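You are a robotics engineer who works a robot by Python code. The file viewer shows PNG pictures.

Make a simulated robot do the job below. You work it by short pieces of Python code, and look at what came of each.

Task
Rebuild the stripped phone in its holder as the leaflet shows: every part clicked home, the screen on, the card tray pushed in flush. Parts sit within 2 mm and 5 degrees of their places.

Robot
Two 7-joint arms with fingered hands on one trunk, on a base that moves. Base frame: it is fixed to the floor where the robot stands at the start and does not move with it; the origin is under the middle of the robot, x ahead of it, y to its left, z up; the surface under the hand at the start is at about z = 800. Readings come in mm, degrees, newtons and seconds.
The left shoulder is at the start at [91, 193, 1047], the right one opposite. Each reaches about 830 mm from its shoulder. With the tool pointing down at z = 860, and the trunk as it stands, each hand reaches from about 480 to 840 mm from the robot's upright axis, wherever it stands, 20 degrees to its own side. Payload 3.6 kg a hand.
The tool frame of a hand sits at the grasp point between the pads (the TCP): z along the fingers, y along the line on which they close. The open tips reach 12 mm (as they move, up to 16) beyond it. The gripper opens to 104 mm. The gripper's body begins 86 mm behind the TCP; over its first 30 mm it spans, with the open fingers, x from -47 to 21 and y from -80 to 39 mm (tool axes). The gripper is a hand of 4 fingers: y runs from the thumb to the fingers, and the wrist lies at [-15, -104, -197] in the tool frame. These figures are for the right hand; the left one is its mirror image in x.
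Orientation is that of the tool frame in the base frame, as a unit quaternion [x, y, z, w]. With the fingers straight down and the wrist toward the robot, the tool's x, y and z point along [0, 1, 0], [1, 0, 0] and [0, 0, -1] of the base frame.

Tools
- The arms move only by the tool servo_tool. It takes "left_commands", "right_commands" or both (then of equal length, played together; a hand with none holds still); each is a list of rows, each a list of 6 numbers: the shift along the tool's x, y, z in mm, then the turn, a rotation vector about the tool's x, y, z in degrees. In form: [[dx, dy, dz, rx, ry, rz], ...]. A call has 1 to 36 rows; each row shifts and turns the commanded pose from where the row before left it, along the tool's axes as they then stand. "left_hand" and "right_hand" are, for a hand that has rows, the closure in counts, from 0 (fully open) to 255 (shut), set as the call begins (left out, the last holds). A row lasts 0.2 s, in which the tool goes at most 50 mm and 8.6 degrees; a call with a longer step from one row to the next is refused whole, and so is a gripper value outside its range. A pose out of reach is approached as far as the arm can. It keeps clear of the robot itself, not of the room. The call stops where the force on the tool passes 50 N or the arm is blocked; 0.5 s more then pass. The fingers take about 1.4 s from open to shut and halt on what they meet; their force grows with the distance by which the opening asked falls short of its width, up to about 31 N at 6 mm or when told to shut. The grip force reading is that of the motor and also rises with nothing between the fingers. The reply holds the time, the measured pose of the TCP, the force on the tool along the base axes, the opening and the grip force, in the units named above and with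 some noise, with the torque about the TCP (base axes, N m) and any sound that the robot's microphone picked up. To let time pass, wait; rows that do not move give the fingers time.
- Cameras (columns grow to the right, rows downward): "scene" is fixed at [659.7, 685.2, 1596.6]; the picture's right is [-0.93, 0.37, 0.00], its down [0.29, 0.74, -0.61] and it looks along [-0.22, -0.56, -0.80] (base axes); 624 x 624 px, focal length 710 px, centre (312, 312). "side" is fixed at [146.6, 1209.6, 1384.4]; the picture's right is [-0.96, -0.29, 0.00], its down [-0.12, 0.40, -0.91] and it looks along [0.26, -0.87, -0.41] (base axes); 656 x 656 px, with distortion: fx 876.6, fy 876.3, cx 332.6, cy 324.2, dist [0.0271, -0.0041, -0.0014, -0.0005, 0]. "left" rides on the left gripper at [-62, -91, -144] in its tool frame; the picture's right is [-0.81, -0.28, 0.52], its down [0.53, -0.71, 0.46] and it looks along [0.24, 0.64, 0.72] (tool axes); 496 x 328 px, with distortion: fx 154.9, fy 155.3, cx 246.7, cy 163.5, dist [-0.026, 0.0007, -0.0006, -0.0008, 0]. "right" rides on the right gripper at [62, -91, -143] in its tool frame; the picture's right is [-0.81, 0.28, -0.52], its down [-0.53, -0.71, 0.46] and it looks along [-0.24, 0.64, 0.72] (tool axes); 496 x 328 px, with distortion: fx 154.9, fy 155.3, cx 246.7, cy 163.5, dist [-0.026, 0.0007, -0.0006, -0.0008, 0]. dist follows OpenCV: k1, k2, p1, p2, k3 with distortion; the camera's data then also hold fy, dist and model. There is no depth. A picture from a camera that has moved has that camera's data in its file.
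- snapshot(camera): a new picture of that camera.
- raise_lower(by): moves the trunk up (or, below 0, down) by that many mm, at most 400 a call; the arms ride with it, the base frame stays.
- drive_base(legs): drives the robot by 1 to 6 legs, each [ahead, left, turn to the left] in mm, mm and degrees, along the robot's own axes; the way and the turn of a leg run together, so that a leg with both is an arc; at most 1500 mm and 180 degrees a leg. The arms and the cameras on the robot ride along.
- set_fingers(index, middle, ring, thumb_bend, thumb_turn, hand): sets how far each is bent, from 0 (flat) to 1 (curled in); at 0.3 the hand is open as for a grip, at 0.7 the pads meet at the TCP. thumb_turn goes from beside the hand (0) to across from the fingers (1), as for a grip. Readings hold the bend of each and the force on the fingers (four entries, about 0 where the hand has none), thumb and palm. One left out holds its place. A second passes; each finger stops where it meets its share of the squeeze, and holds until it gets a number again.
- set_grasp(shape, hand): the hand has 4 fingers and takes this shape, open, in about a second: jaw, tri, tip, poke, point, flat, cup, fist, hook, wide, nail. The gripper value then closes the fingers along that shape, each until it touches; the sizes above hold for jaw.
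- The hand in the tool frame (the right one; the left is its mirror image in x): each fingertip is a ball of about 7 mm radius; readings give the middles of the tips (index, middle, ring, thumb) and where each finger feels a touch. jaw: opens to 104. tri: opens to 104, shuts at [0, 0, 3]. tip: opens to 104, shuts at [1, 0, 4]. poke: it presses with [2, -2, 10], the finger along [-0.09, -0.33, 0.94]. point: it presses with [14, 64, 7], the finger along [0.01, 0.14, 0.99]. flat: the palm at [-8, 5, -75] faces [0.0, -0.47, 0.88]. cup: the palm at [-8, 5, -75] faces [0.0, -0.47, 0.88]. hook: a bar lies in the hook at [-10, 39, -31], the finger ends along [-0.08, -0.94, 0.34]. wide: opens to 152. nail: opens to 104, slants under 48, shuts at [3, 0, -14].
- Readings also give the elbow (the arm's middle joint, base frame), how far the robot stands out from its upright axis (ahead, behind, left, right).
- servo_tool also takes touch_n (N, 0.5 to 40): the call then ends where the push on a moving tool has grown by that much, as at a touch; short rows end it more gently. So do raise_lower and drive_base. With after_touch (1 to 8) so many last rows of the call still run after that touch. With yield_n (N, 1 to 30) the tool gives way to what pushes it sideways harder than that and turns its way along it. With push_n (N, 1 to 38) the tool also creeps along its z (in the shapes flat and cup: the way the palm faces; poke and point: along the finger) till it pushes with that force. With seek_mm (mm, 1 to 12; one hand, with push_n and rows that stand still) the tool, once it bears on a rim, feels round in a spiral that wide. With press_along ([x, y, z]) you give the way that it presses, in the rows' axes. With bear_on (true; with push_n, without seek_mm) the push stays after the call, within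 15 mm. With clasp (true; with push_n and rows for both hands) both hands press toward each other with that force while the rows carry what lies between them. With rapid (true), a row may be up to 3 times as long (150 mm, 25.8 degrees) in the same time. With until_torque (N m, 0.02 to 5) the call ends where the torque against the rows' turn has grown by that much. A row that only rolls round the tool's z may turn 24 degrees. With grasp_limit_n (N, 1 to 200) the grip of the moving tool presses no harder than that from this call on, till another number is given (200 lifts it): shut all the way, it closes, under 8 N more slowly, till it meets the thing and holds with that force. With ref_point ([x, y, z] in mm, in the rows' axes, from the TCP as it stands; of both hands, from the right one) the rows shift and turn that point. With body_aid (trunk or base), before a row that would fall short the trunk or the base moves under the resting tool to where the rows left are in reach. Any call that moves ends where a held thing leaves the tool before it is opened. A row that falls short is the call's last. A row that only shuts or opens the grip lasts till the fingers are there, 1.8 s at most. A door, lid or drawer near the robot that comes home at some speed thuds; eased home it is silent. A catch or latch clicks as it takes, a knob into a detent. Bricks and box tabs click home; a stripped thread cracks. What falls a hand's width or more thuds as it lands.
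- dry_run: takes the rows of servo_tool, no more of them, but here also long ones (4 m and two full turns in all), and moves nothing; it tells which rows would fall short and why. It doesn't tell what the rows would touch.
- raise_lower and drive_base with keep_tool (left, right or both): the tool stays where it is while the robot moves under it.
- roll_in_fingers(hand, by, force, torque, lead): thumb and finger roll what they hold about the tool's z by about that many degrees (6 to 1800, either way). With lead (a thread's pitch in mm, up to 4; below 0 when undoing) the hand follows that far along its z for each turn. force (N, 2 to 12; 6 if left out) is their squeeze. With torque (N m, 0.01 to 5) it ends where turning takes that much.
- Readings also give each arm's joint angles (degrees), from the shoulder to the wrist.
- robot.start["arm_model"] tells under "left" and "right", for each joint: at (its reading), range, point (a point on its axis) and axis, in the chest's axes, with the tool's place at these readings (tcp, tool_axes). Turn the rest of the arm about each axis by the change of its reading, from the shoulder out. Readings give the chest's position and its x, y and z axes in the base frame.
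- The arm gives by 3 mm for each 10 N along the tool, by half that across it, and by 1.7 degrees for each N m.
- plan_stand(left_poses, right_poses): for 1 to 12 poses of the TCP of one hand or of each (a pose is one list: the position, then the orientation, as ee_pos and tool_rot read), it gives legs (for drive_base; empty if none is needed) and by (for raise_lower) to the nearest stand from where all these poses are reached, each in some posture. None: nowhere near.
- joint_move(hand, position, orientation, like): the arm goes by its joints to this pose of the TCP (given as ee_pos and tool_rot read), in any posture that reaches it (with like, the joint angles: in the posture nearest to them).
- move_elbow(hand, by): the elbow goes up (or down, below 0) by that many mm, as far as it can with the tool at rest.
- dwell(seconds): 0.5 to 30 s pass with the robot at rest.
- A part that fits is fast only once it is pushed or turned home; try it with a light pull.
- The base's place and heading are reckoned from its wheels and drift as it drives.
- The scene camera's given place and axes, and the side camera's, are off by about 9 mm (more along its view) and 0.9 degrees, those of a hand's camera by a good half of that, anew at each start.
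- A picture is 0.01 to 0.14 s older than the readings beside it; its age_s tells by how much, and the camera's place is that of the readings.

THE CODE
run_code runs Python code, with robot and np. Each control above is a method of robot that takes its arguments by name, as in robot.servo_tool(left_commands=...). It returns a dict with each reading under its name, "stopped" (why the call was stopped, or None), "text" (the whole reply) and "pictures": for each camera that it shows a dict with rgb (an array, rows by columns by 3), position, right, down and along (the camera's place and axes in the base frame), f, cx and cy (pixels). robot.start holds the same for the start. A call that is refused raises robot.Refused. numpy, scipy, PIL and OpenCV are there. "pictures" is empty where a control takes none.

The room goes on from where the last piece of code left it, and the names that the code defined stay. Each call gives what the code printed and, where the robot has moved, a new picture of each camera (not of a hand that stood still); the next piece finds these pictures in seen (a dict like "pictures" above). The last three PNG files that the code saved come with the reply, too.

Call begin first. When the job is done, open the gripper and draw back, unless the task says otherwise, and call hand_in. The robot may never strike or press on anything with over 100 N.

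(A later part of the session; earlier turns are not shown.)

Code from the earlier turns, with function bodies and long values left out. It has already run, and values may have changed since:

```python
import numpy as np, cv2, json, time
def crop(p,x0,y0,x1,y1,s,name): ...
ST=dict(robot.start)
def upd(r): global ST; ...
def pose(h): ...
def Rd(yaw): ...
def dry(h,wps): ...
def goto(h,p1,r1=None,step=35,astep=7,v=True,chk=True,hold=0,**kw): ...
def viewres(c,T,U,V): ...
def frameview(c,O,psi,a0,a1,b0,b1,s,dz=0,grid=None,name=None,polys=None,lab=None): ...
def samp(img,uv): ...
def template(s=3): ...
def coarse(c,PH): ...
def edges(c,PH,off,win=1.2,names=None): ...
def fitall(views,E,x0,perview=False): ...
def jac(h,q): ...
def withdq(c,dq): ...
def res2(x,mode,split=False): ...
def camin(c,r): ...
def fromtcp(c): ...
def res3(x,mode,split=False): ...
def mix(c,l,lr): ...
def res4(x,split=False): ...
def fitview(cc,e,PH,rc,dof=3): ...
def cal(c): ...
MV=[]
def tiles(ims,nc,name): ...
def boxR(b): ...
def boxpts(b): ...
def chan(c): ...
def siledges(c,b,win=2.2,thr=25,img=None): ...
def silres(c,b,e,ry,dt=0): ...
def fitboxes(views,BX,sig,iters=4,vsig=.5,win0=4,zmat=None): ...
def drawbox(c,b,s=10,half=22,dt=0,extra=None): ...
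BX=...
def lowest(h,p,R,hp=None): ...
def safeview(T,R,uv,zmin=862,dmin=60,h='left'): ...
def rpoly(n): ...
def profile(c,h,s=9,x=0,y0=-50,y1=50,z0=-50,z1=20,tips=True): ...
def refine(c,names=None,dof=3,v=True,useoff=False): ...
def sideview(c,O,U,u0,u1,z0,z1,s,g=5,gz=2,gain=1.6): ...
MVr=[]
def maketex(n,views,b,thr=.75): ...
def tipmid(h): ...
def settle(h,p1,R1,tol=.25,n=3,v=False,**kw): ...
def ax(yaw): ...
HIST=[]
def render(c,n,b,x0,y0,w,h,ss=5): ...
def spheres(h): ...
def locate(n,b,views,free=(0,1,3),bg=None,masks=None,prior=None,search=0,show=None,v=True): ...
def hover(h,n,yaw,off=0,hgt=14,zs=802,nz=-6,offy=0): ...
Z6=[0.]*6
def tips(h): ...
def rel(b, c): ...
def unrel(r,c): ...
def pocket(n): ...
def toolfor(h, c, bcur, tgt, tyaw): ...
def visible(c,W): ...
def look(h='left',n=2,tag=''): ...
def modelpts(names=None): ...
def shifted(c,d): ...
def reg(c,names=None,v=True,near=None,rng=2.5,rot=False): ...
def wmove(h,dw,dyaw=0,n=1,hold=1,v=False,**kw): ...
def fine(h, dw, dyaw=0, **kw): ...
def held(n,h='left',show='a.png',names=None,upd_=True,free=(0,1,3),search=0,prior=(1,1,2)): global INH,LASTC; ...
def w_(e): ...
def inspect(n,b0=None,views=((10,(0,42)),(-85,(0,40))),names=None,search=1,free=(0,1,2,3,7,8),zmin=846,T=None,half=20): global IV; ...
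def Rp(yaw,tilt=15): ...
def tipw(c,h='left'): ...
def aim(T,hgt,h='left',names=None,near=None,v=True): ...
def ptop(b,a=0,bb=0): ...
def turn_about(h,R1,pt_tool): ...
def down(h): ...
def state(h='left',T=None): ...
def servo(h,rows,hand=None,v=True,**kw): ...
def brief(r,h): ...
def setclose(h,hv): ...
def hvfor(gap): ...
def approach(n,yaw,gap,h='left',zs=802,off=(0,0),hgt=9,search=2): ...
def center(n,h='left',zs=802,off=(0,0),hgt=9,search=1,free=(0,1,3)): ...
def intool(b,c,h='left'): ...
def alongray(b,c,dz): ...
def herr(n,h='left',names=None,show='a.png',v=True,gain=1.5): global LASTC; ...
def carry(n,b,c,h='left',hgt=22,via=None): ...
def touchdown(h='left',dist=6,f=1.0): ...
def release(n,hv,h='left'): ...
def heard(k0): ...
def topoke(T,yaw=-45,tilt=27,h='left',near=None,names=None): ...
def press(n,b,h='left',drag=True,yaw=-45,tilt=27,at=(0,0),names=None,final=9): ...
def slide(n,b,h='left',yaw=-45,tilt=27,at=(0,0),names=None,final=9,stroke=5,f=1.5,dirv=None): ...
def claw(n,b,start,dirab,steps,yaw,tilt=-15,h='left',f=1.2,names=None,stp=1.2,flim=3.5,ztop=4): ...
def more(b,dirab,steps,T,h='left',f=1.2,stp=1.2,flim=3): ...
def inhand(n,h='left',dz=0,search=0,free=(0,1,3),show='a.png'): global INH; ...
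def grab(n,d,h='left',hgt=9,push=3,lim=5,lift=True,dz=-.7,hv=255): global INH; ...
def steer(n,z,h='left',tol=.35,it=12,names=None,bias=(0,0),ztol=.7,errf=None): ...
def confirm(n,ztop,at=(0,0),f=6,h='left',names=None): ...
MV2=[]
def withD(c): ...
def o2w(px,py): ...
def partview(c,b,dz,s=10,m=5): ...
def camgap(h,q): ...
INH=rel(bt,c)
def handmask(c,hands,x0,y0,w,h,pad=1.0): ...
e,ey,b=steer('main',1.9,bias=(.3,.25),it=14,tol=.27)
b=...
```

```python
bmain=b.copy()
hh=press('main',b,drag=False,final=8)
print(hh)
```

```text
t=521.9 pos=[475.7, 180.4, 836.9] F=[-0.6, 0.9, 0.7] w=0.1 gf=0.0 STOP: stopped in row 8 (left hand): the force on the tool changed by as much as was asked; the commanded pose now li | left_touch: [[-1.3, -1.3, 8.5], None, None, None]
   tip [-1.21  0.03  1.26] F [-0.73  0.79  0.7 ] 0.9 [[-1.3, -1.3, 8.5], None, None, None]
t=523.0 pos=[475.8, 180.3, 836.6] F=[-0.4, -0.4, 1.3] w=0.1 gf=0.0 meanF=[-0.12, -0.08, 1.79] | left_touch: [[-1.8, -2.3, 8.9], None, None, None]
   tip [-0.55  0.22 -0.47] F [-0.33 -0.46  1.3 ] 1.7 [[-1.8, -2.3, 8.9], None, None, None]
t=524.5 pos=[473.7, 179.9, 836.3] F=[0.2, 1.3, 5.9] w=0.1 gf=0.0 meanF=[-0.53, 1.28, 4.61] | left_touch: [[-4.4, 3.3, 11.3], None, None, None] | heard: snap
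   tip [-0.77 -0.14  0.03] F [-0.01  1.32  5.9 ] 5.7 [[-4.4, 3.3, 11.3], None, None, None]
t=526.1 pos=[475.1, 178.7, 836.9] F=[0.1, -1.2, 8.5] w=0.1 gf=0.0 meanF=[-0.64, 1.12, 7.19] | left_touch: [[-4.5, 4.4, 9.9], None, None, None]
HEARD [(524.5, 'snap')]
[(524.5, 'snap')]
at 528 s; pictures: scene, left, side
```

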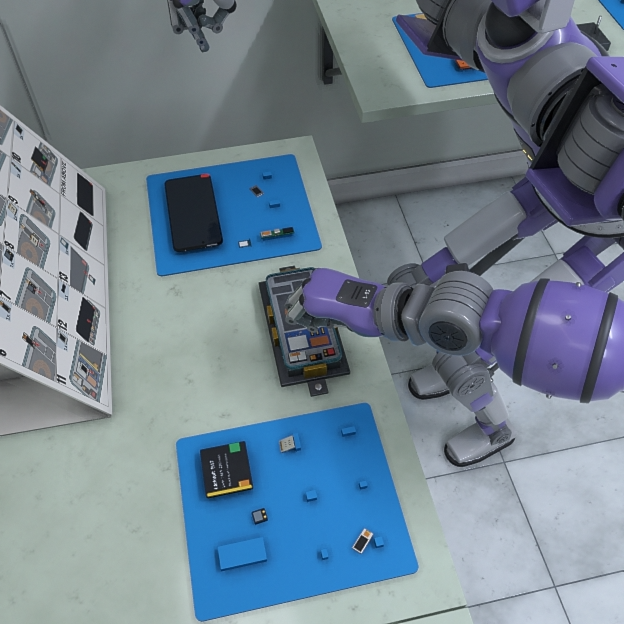

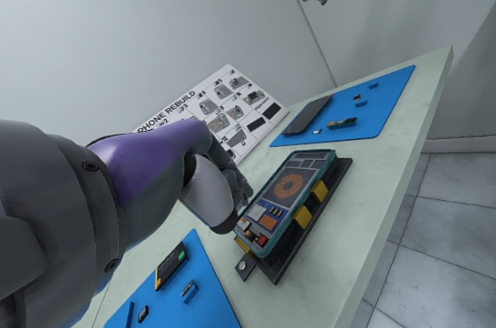

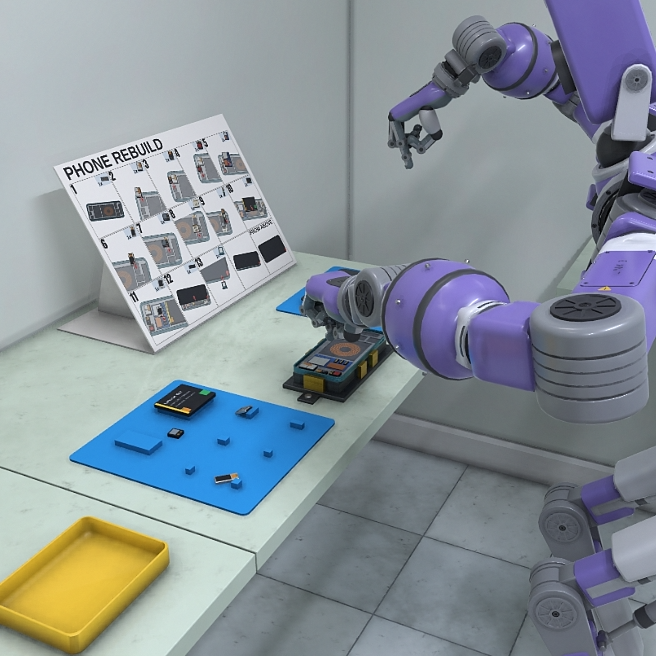

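```python
b=inspect('main',views=((0,(0,42)),(-85,(0,40))),half=35);bmain=b.copy();IVmain=list(IV)
print(len(MV),len(MVr),len(MV2))
ims=[]
for c in (MV+MV2):
    uv,s=viewres(c,BX['vib'][:3],np.array([1.,0,0]),np.array([0,1.,0]))
    if 280<uv[0]<490 and 0<uv[1]<328: ims.append((s[1],c))
ims.sort(key=lambda t:-t[0]);print([round(i[0],2) for i in ims])
tiles([frameview(c,[513.9,446,805],-144.5,-28,28,-28,28,9,grid=5) for s,c in ims[:3]],3,'c.png')
```

```text
reg n 66 of 66 shift [ 0.11 -0.58  0.53] med 0.03
reg n 325 of 325 shift [ 0.08 -1.26  0.42] med 0.04
main in phone: err a,b,z [ 0.3 -0.3 -1.6] yaw 0.22 pitch,roll [-0.03 -0.18]
9 9 5
[np.float64(1.86), np.float64(1.58), np.float64(1.38), np.float64(1.33), np.float64(0.86), np.float64(0.84), np.float64(0.83), np.float64(0.45), np.float64(0.38)]
at 534 s; pictures: scene, left, side, a.png, b.png, c.png
```

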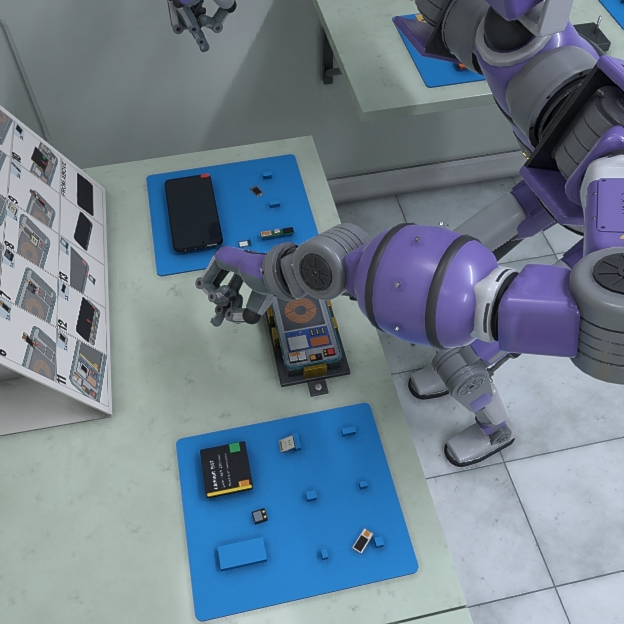

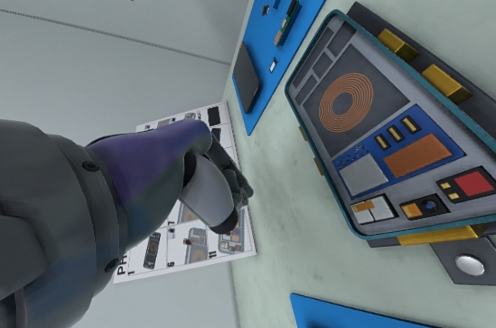

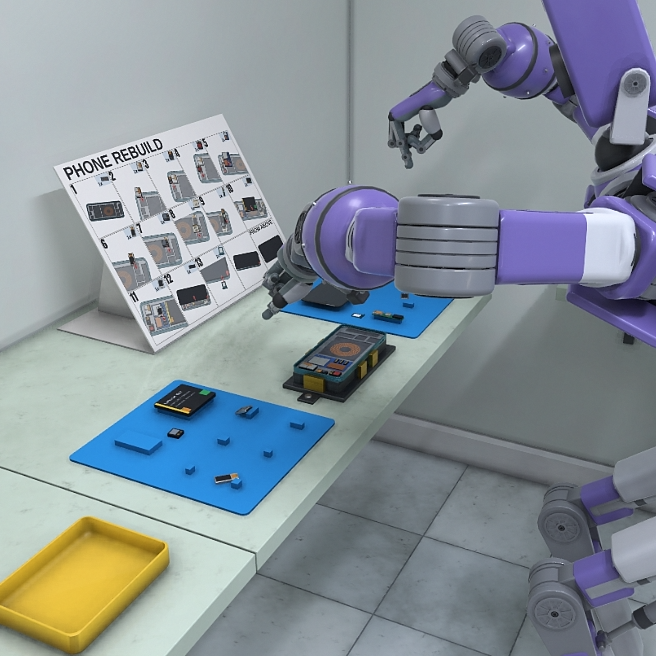

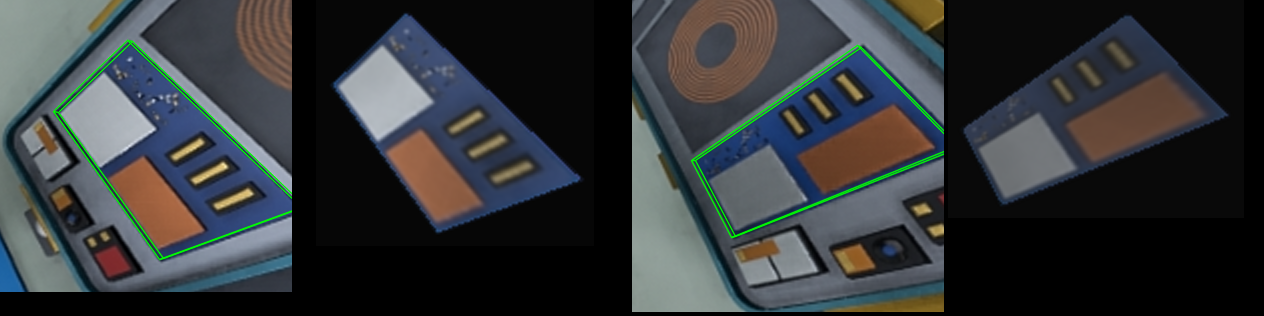

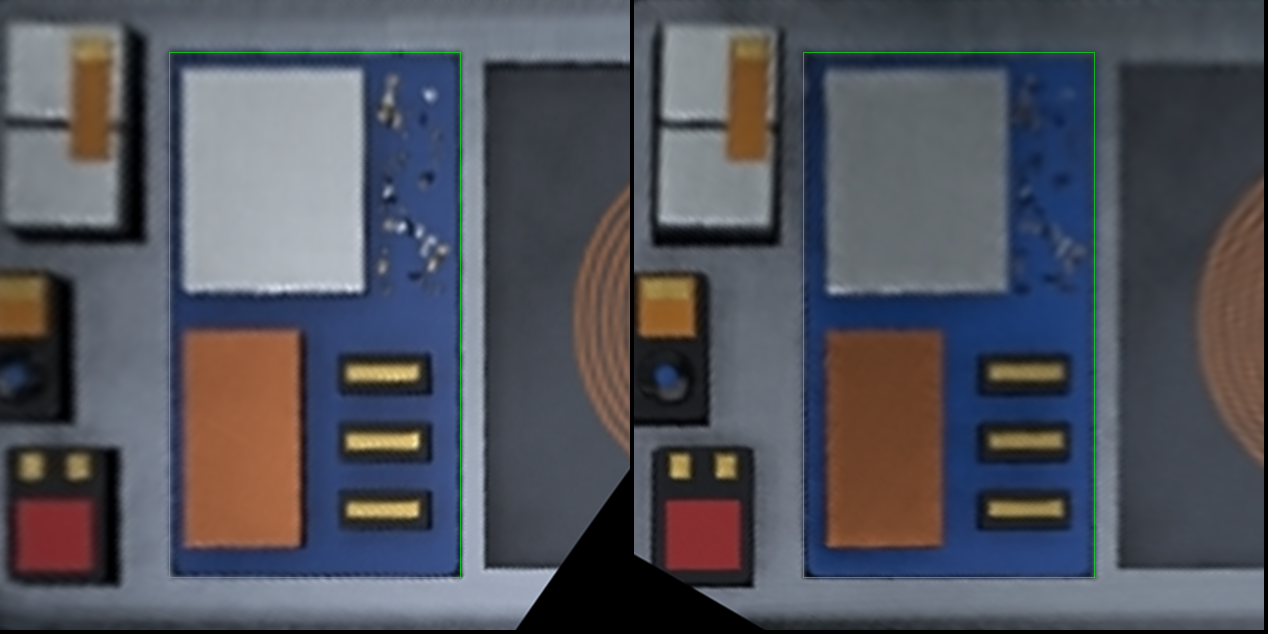

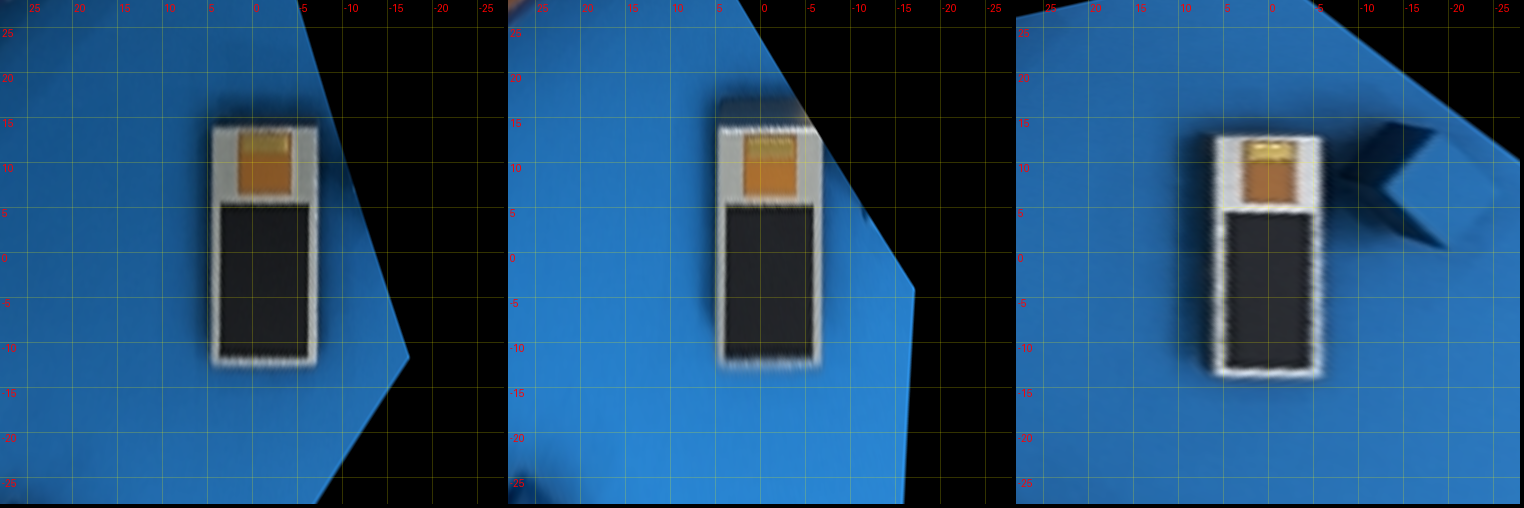

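```python
p,R=pose('left');print(p)
goto('left',[500,200,900],Rd(-50),v=False)
upd(robot.set_grasp(shape='nail',hand='left'))
o=dry('left',[([515,440,880],Rd(-54.5)),([520,450,797],Rd(-54.5))]);print(o['text'][:300])
goto('left',[518,448,880],Rd(-54.5),v=False)
print(ST['left_joint angles'],camgap('left',np.array(ST['left_joint angles'])))
b,d=approach('vib',-54.5,20,off=(8,0),hgt=11)
c=look('left',2);crop(c,200,100,380,280,5,'b.png')
```

```text
[583.9 133.3 869.2]
every row is in reach
left fingertips at the last pose, as now bent (base frame): [[556.0, 403.0, 794.0], [527.0, 459.0, 844.0], [538.0, 471.0, 852.0], [489.0, 496.0, 794.0]]
[140.1, 77.0, -101.7, 72.4, 125.1, -75.1, -62.9] (np.float64(71.07359383380445), np.float64(0.6786907720079745))
vib -> [ 513.3   446.35  802.2  -144.27] [0. 0.] rms [12.1]
moved since survey [-0.55  0.37] 0.2 hand off by [-2.46 -1.57 -0.05] idx [ -2.7  14.4 -13.9] th [ -2.4 -14.  -15. ] ff [0.1, 0.1, 0.0, 0.1, 0.0, 0.0]
at 544 s; pictures: scene, left, side, a.png, b.png
```

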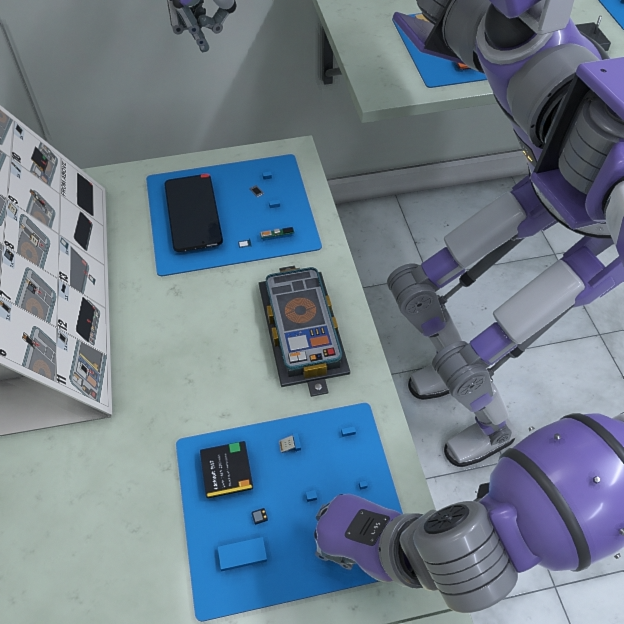

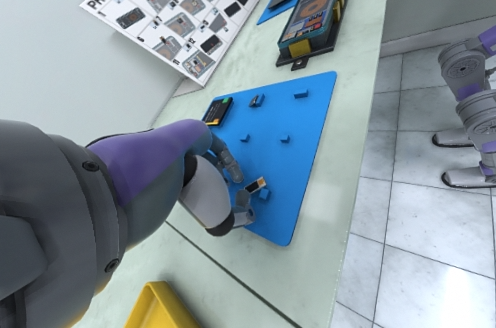

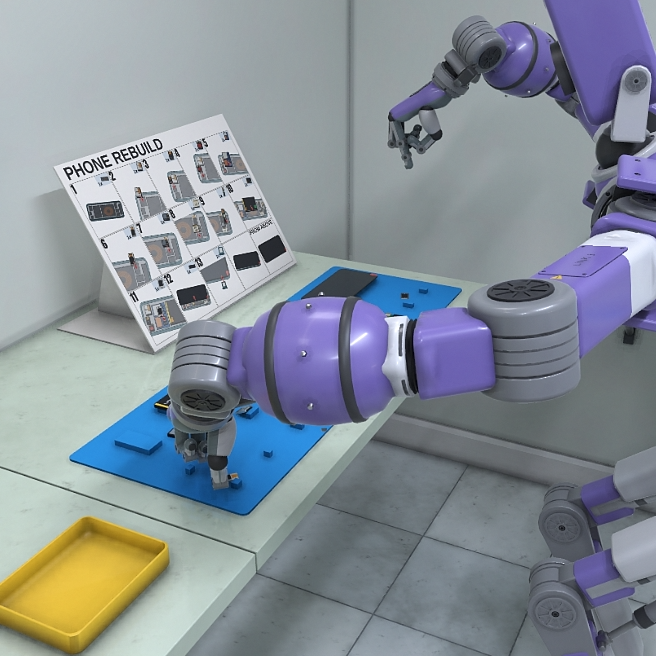

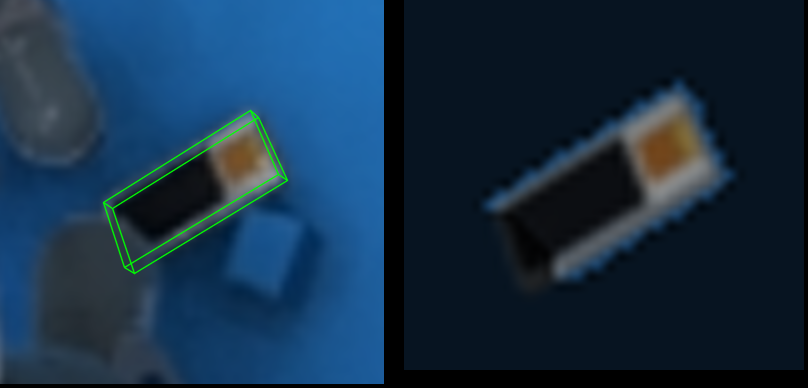

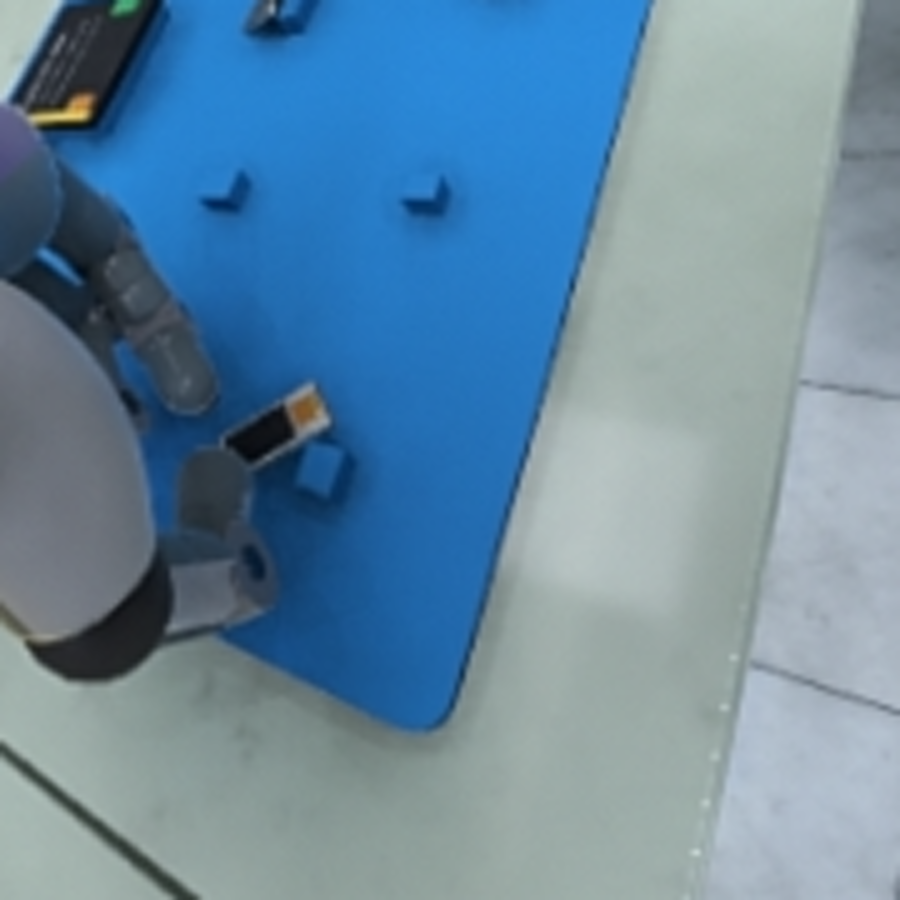

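```python
BX['vib']=b.copy()
b,c=grab('vib',d,hgt=11,lift=False,lim=4.5)
crop(c,200,120,320,240,6,'b.png')
wmove('left',np.array([0,0,4.]),n=2,v=True);print(tips('left'))
c=look('left',3);crop(c,200,120,320,240,6,'c.png')
b2=locate('vib',unrel(INH,c),[c],bg=True,masks=[c['occ']],show='a.png')
print(intool(b2,c))
```

```text
t=547.1 pos=[520.8, 452.6, 796.9] F=[0.1, -0.6, 3.0] w=12.4 gf=0.0 meanF=[0.56, -0.1, 1.68] | left_touch: [[-6.7, 13.0, -6.7], None, None, None]
idx [ -2.8  12.4 -13.9] th [ -2.4 -14.  -15. ] ff [3.5, 0.0, 0.0, 0.1, 0.0, 0.1]
vib -> [ 513.63  446.12  802.2  -145.67] [0. 0.] rms [12.0]
part in tool [-9.72  0.68 -6.23]
t=549.0 pos=[521.9, 453.2, 796.5] F=[0.6, 0.6, 4.3] w=8.7 gf=4.9 meanF=[0.5, -1.0, 3.16] | left_touch: [[-3.1, 8.7, -8.2], None, None, [-1.1, -6.1, -9.7]]
idx [ -4.   11.1 -14. ] th [ -2.4 -11.4 -14.6] ff [5.9, 0.1, 0.0, 0.0, 4.2, 0.1]
vib -> [ 513.83  446.75  802.2  -147.19] [0. 0.] rms [10.5]
part in tool [-9.81  0.16 -5.69]
t=549.7 pos=[520.4, 453.0, 797.6] F=[0.2, -0.4, -0.2] w=8.4 gf=4.7 | left_touch: [[-1.2, 5.8, -8.6], None, None, [-1.1, -6.1, -9.4]]
idx [ -4.   11.1 -14. ] th [ -1.5 -10.9 -14.8] ff [2.6, 0.0, 0.0, 0.1, 2.5, 0.1]
vib -> [ 511.59  447.64  802.93 -150.02] [-0.27 -0.19] rms [12.9]
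[-10.25  -0.97  -5.72]
at 550 s; pictures: scene, left, side, b.png, c.png, a.png
```

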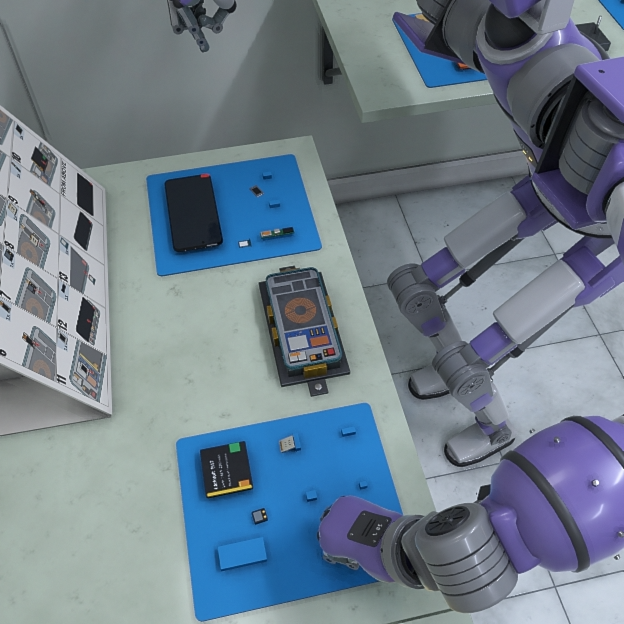

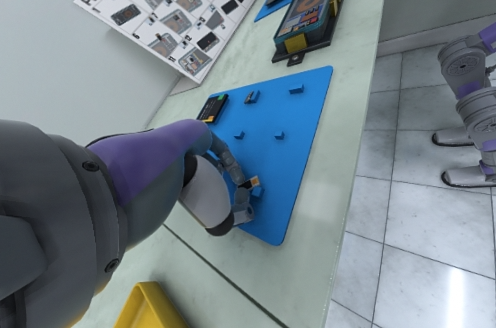

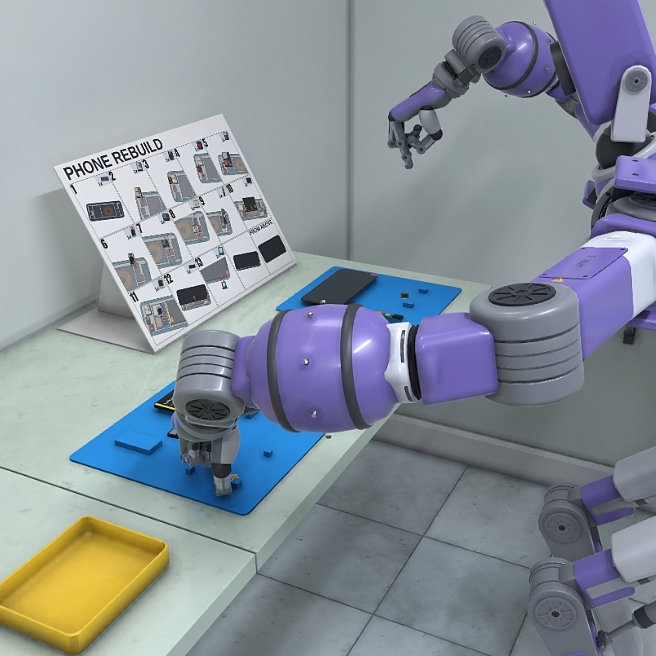

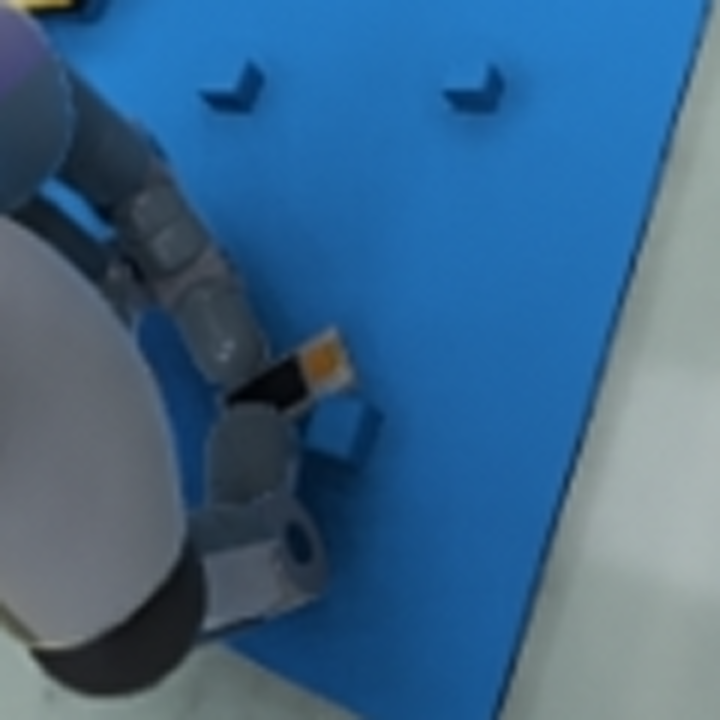

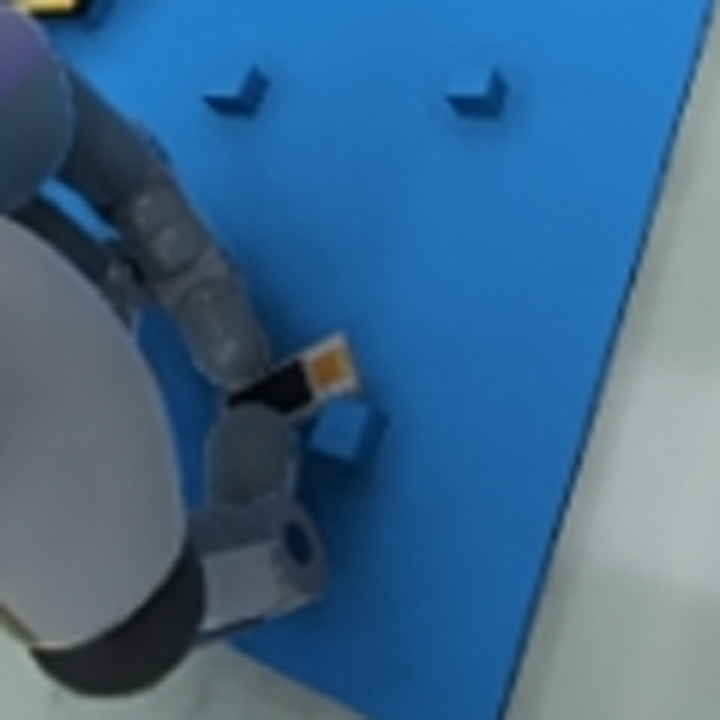

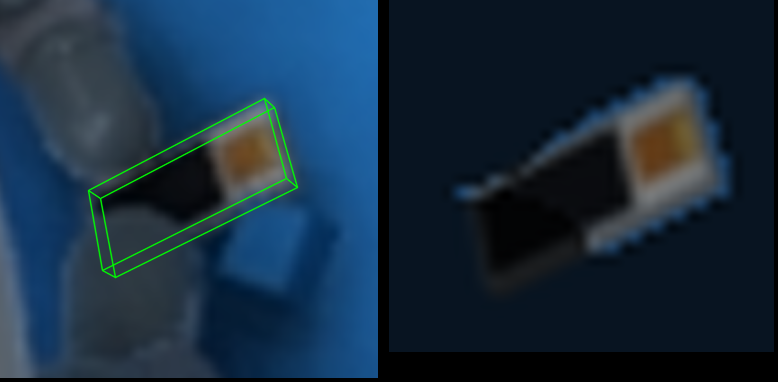

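```python
INH=rel(b2,c)
wmove('left',np.array([0,0,16.]),n=3,v=True);b,c=inhand('vib')
p1,R1=toolfor('left',c,b,[528,415,b[2]],-100)
goto('left',p1,R1,step=10,astep=5,hold=1)
b,c=inhand('vib');print(b)
wmove('left',np.array([0,0,-(b[2]-802)+4]),n=3)
touchdown('left',7.2,1.2)
c=look('left',3);b=locate('vib',unrel(INH,c),[c],bg=True,masks=[c['occ']]);print(b)
servo('left',[Z6]*3,hand=hvfor(21));wmove('left',np.array([0,0,10.]),n=2)
b[2]=802.2;b[7:]=0;BX['vib']=b
b,d=center('vib',hgt=9,search=3)
```

```text
t=550.7 pos=[521.8, 452.9, 814.3] F=[-0.4, 0.4, -0.6] w=8.3 gf=4.3 | left_touch: [[0.2, 6.5, -8.2], None, None, [-1.1, -5.6, -8.9]]
vib -> [ 511.63  447.96  819.22 -152.86] [-0.25 -0.19] rms [12.6]
in hand [-10.64  -1.53  -5.74] yaw rel -98.4 tips mid [ -2.75   0.1  -14.4 ]
t=553.3 pos=[529.0, 425.9, 814.1] F=[0.8, -0.5, 0.2] w=7.7 gf=4.9 | left_touch: [[-0.1, 5.1, -7.6], None, None, [0.9, -6.3, -6.9]]
vib -> [526.89 415.37 819.73 -95.85] [-0.35 -0.09] rms [15.3]
in hand [-10.85  -1.93  -5.7 ] yaw rel -94.4 tips mid [ -3.35  -0.25 -14.15]
[526.89 415.37 819.73 -95.85  26.4   11.5    2.7   -0.35  -0.09]
t=556.2 pos=[528.0, 427.8, 798.0] F=[0.3, -0.2, 0.3] w=7.7 gf=4.4 STOP: stopped in row 8 (left hand): the force on the tool changed by as much as was asked; the commanded pose now li | left_touch: [[-0.2, 4.9, -7.7], None, None, [0.1, -7.1, -7.2]]
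idx [ -3.8  10.9 -13.4] th [ -2.9 -11.4 -14.9] ff [3.0, 0.0, 0.0, 0.0, 3.1, 0.1]
vib -> [527.39 416.78 803.   -91.95] [-0.44 -0.01] rms [12.5]
[527.39 416.78 803.   -91.95  26.4   11.5    2.7   -0.44  -0.01]
t=557.5 pos=[528.0, 427.8, 797.9] F=[-0.3, -0.6, -0.1] w=13.3 gf=0.1 meanF=[0.03, 0.26, 0.35]
vib -> [527.96 416.24 802.2  -91.29] [0. 0.] rms [13.1]
moved since survey [ 0.57 -0.55] 0.7 hand off by [-0.52 -6.46 -2.09] idx [ -4.   14.3 -14.4] th [ -3.  -15.  -14.9] ff [0.1, 0.0, 0.0, 0.0, 0.0, 0.1]
at 558 s; pictures: scene, left, side, a.png
```

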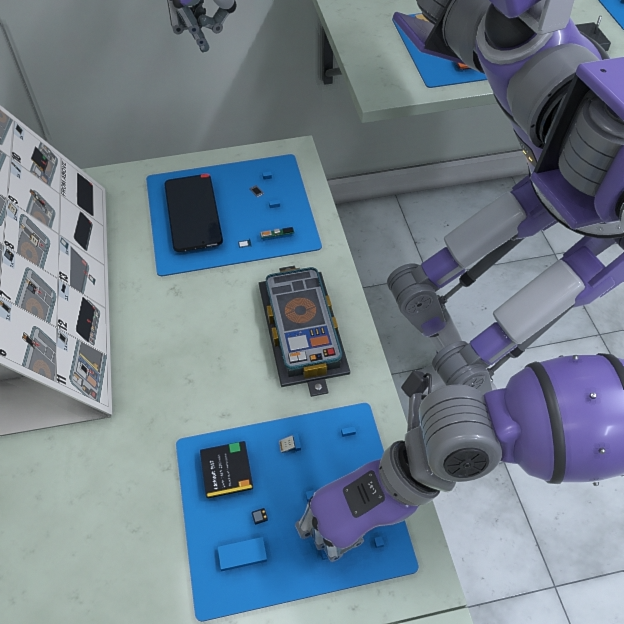

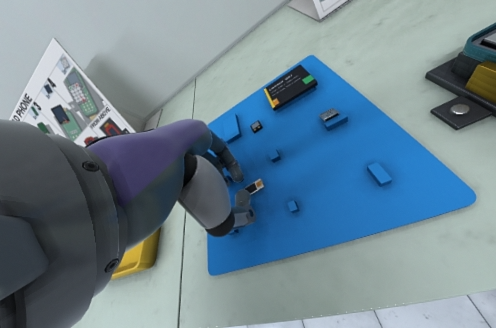

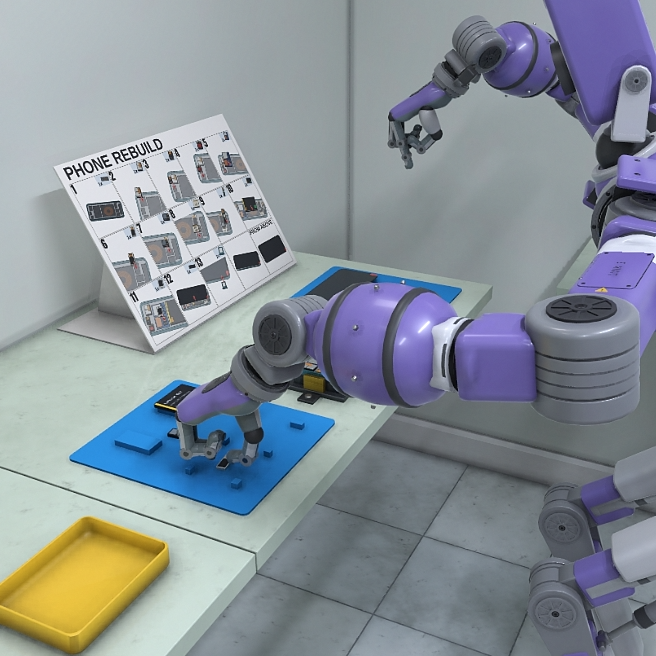

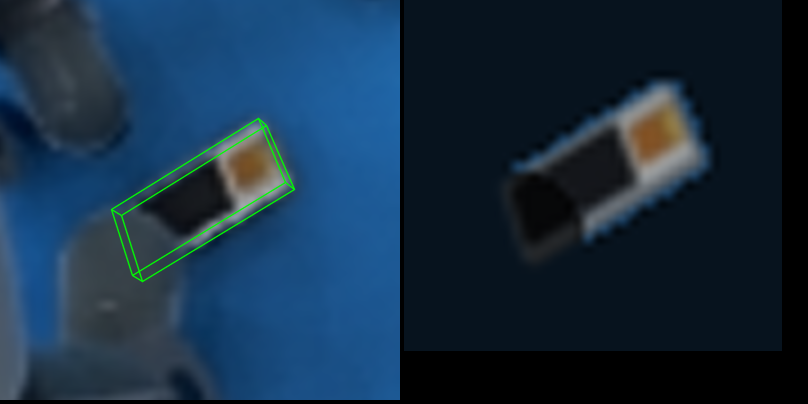

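```python
BX['vib']=b.copy()
wmove('left',np.array([d[0],d[1]+1,0]),n=2)
b,d=center('vib',hgt=9,off=(1,0));BX['vib']=b.copy()
b,c=grab('vib',d,lim=4.5)
b,c=inhand('vib')
crop(c,200,120,320,240,6,'c.png')
```

```text
vib -> [528.87 415.7  802.2  -91.38] [0. 0.] rms [12.8]
moved since survey [ 0.91 -0.54] -0.1 hand off by [ 0.53 -0.45 -1.82] idx [ -3.   14.2 -12.9] th [ -3.  -15.  -14.9] ff [0.0, 0.0, 0.0, 0.0, 0.0, 0.0]
t=562.0 pos=[528.6, 419.2, 795.7] F=[0.1, -0.9, 3.3] w=14.1 gf=0.0 meanF=[0.13, -0.24, 1.74] | left_touch: [[-6.2, 17.8, -7.1], None, None, None]
idx [ -3.1  14.7 -13.7] th [ -3.  -15.  -14.9] ff [2.9, 0.0, 0.0, 0.0, 0.2, 0.0]
vib -> [527.26 416.08 802.2  -91.22] [0. 0.] rms [11.6]
part in tool [-3.42 -1.82 -6.91]
t=563.5 pos=[528.6, 419.5, 796.0] F=[1.6, 0.4, 3.5] w=9.0 gf=4.4 meanF=[1.48, -0.26, 3.3] | left_touch: [[-1.2, 9.5, -8.0], None, None, [-0.7, -7.0, -8.4]]
idx [ -3.1  11.1 -14. ] th [ -2.6 -11.7 -16.3] ff [5.0, 0.0, 0.0, 0.1, 3.3, 0.0]
vib -> [528.24 416.29 802.2  -93.07] [0. 0.] rms [11.8]
part in tool [-3.4  -0.78 -6.66]
t=564.7 pos=[529.9, 419.2, 823.1] F=[-0.4, 0.8, 0.2] w=8.5 gf=4.7 | left_touch: [[0.4, 4.9, -8.9], None, None, [0.0, -6.7, -9.4]]
idx [ -3.1  11.1 -14. ] th [ -2.4 -12.1 -15.4] ff [2.7, 0.0, 0.0, 0.0, 2.7, 0.0]
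vib -> [529.31 415.56 828.45 -98.67] [-0.14 -0.01] rms [16.9]
in hand [-3.49 -0.41 -5.95] yaw rel -97.1 tips mid [ -2.75  -0.5  -14.7 ]
vib -> [529.27 415.56 828.45 -98.48] [-0.14 -0.01] rms [16.9]
in hand [-3.49 -0.45 -5.95] yaw rel -96.9 tips mid [ -2.75  -0.5  -14.7 ]
at 565 s; pictures: scene, left, side, a.png, c.png
```

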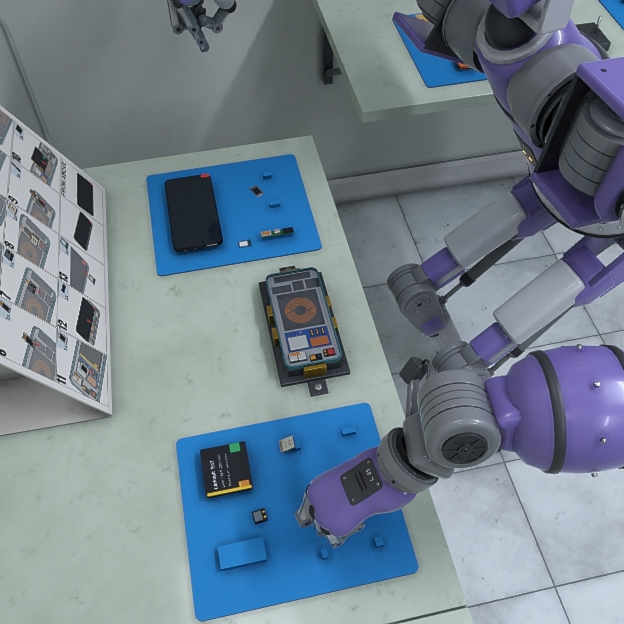

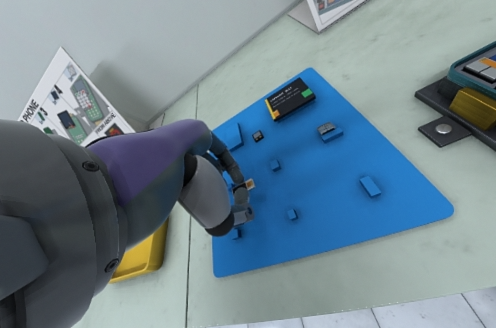

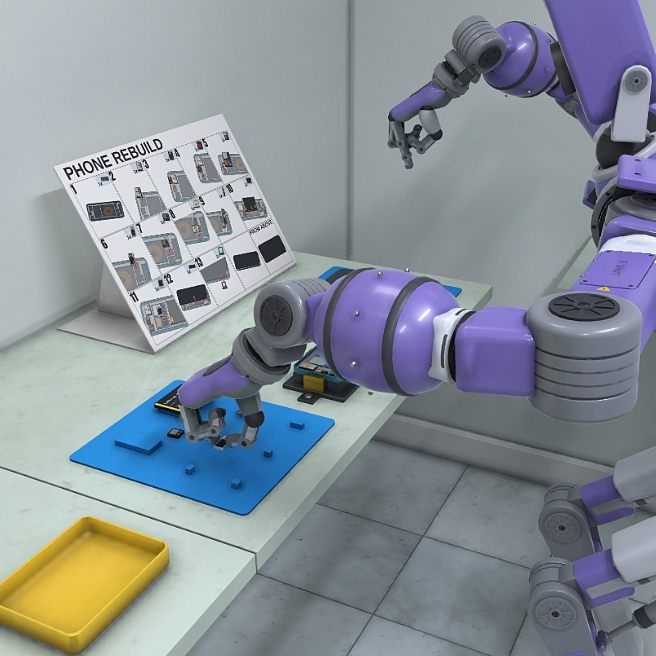

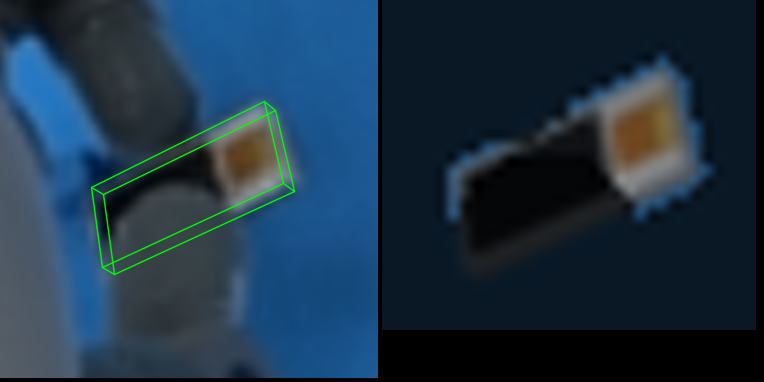

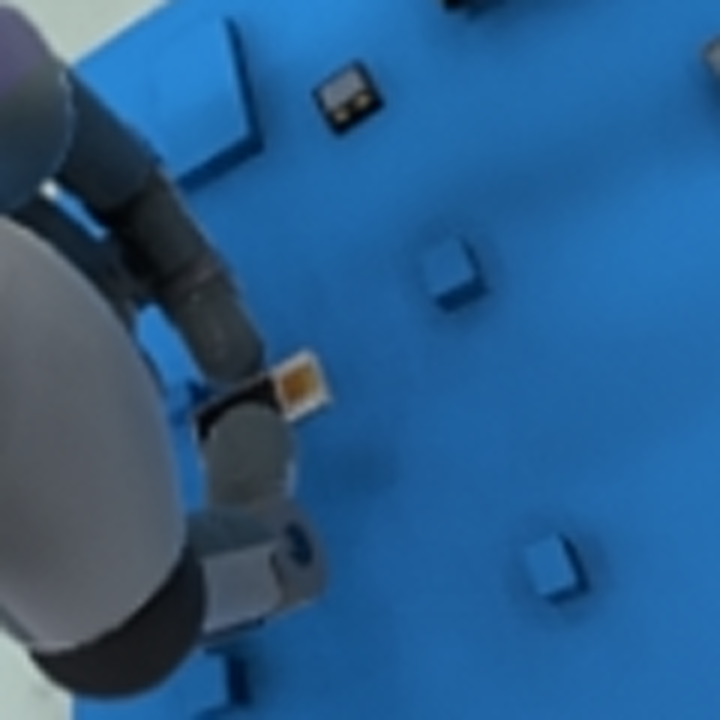

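```python
p=pose('left')[0];goto('left',[p[0],p[1],860],v=False,step=20)
goto('left',[520,330,860],Rd(85),step=20,astep=5,v=False,hold=1)
b,c=inhand('vib',show='b.png')
carry('vib',b,c,hgt=16)
e,ey,b=herr('vib')
c=LASTC;b2=locate('vib',b,[c],bg=False,masks=[c['occ']],show='c.png');print(b2-b)
```

```text
vib -> [522.78 328.66 865.03 -13.37] [-0.02  0.17] rms [19.4]
in hand [-3.5  -0.8  -5.97] yaw rel -98.4 tips mid [ -2.75  -0.5  -14.7 ]
to [475.78  86.31 835.95] [89.43 -0.11  0.  ]
t=573.7 pos=[476.5, 85.4, 837.4] F=[0.7, 0.1, -0.1] w=8.5 gf=4.5 | left_touch: [[0.1, 4.5, -8.1], None, None, [1.0, -7.2, -8.8]]
idx [ -3.1  11.1 -14. ] th [ -3.2 -12.  -15.6] ff [2.9, 0.0, 0.0, 0.0, 2.9, 0.1]
vib err a,b,z [ 0.96 -0.18 17.22] yaw 0.48 tilt [ 0.1  -0.29]
vib -> [480.95  86.06 842.89  -7.67] [ 0.1  -0.29] rms [16.1]
[0.72 0.55 0.   0.86 0.   0.   0.   0.   0.  ]
at 574 s; pictures: scene, left, side, b.png, a.png, c.png
```

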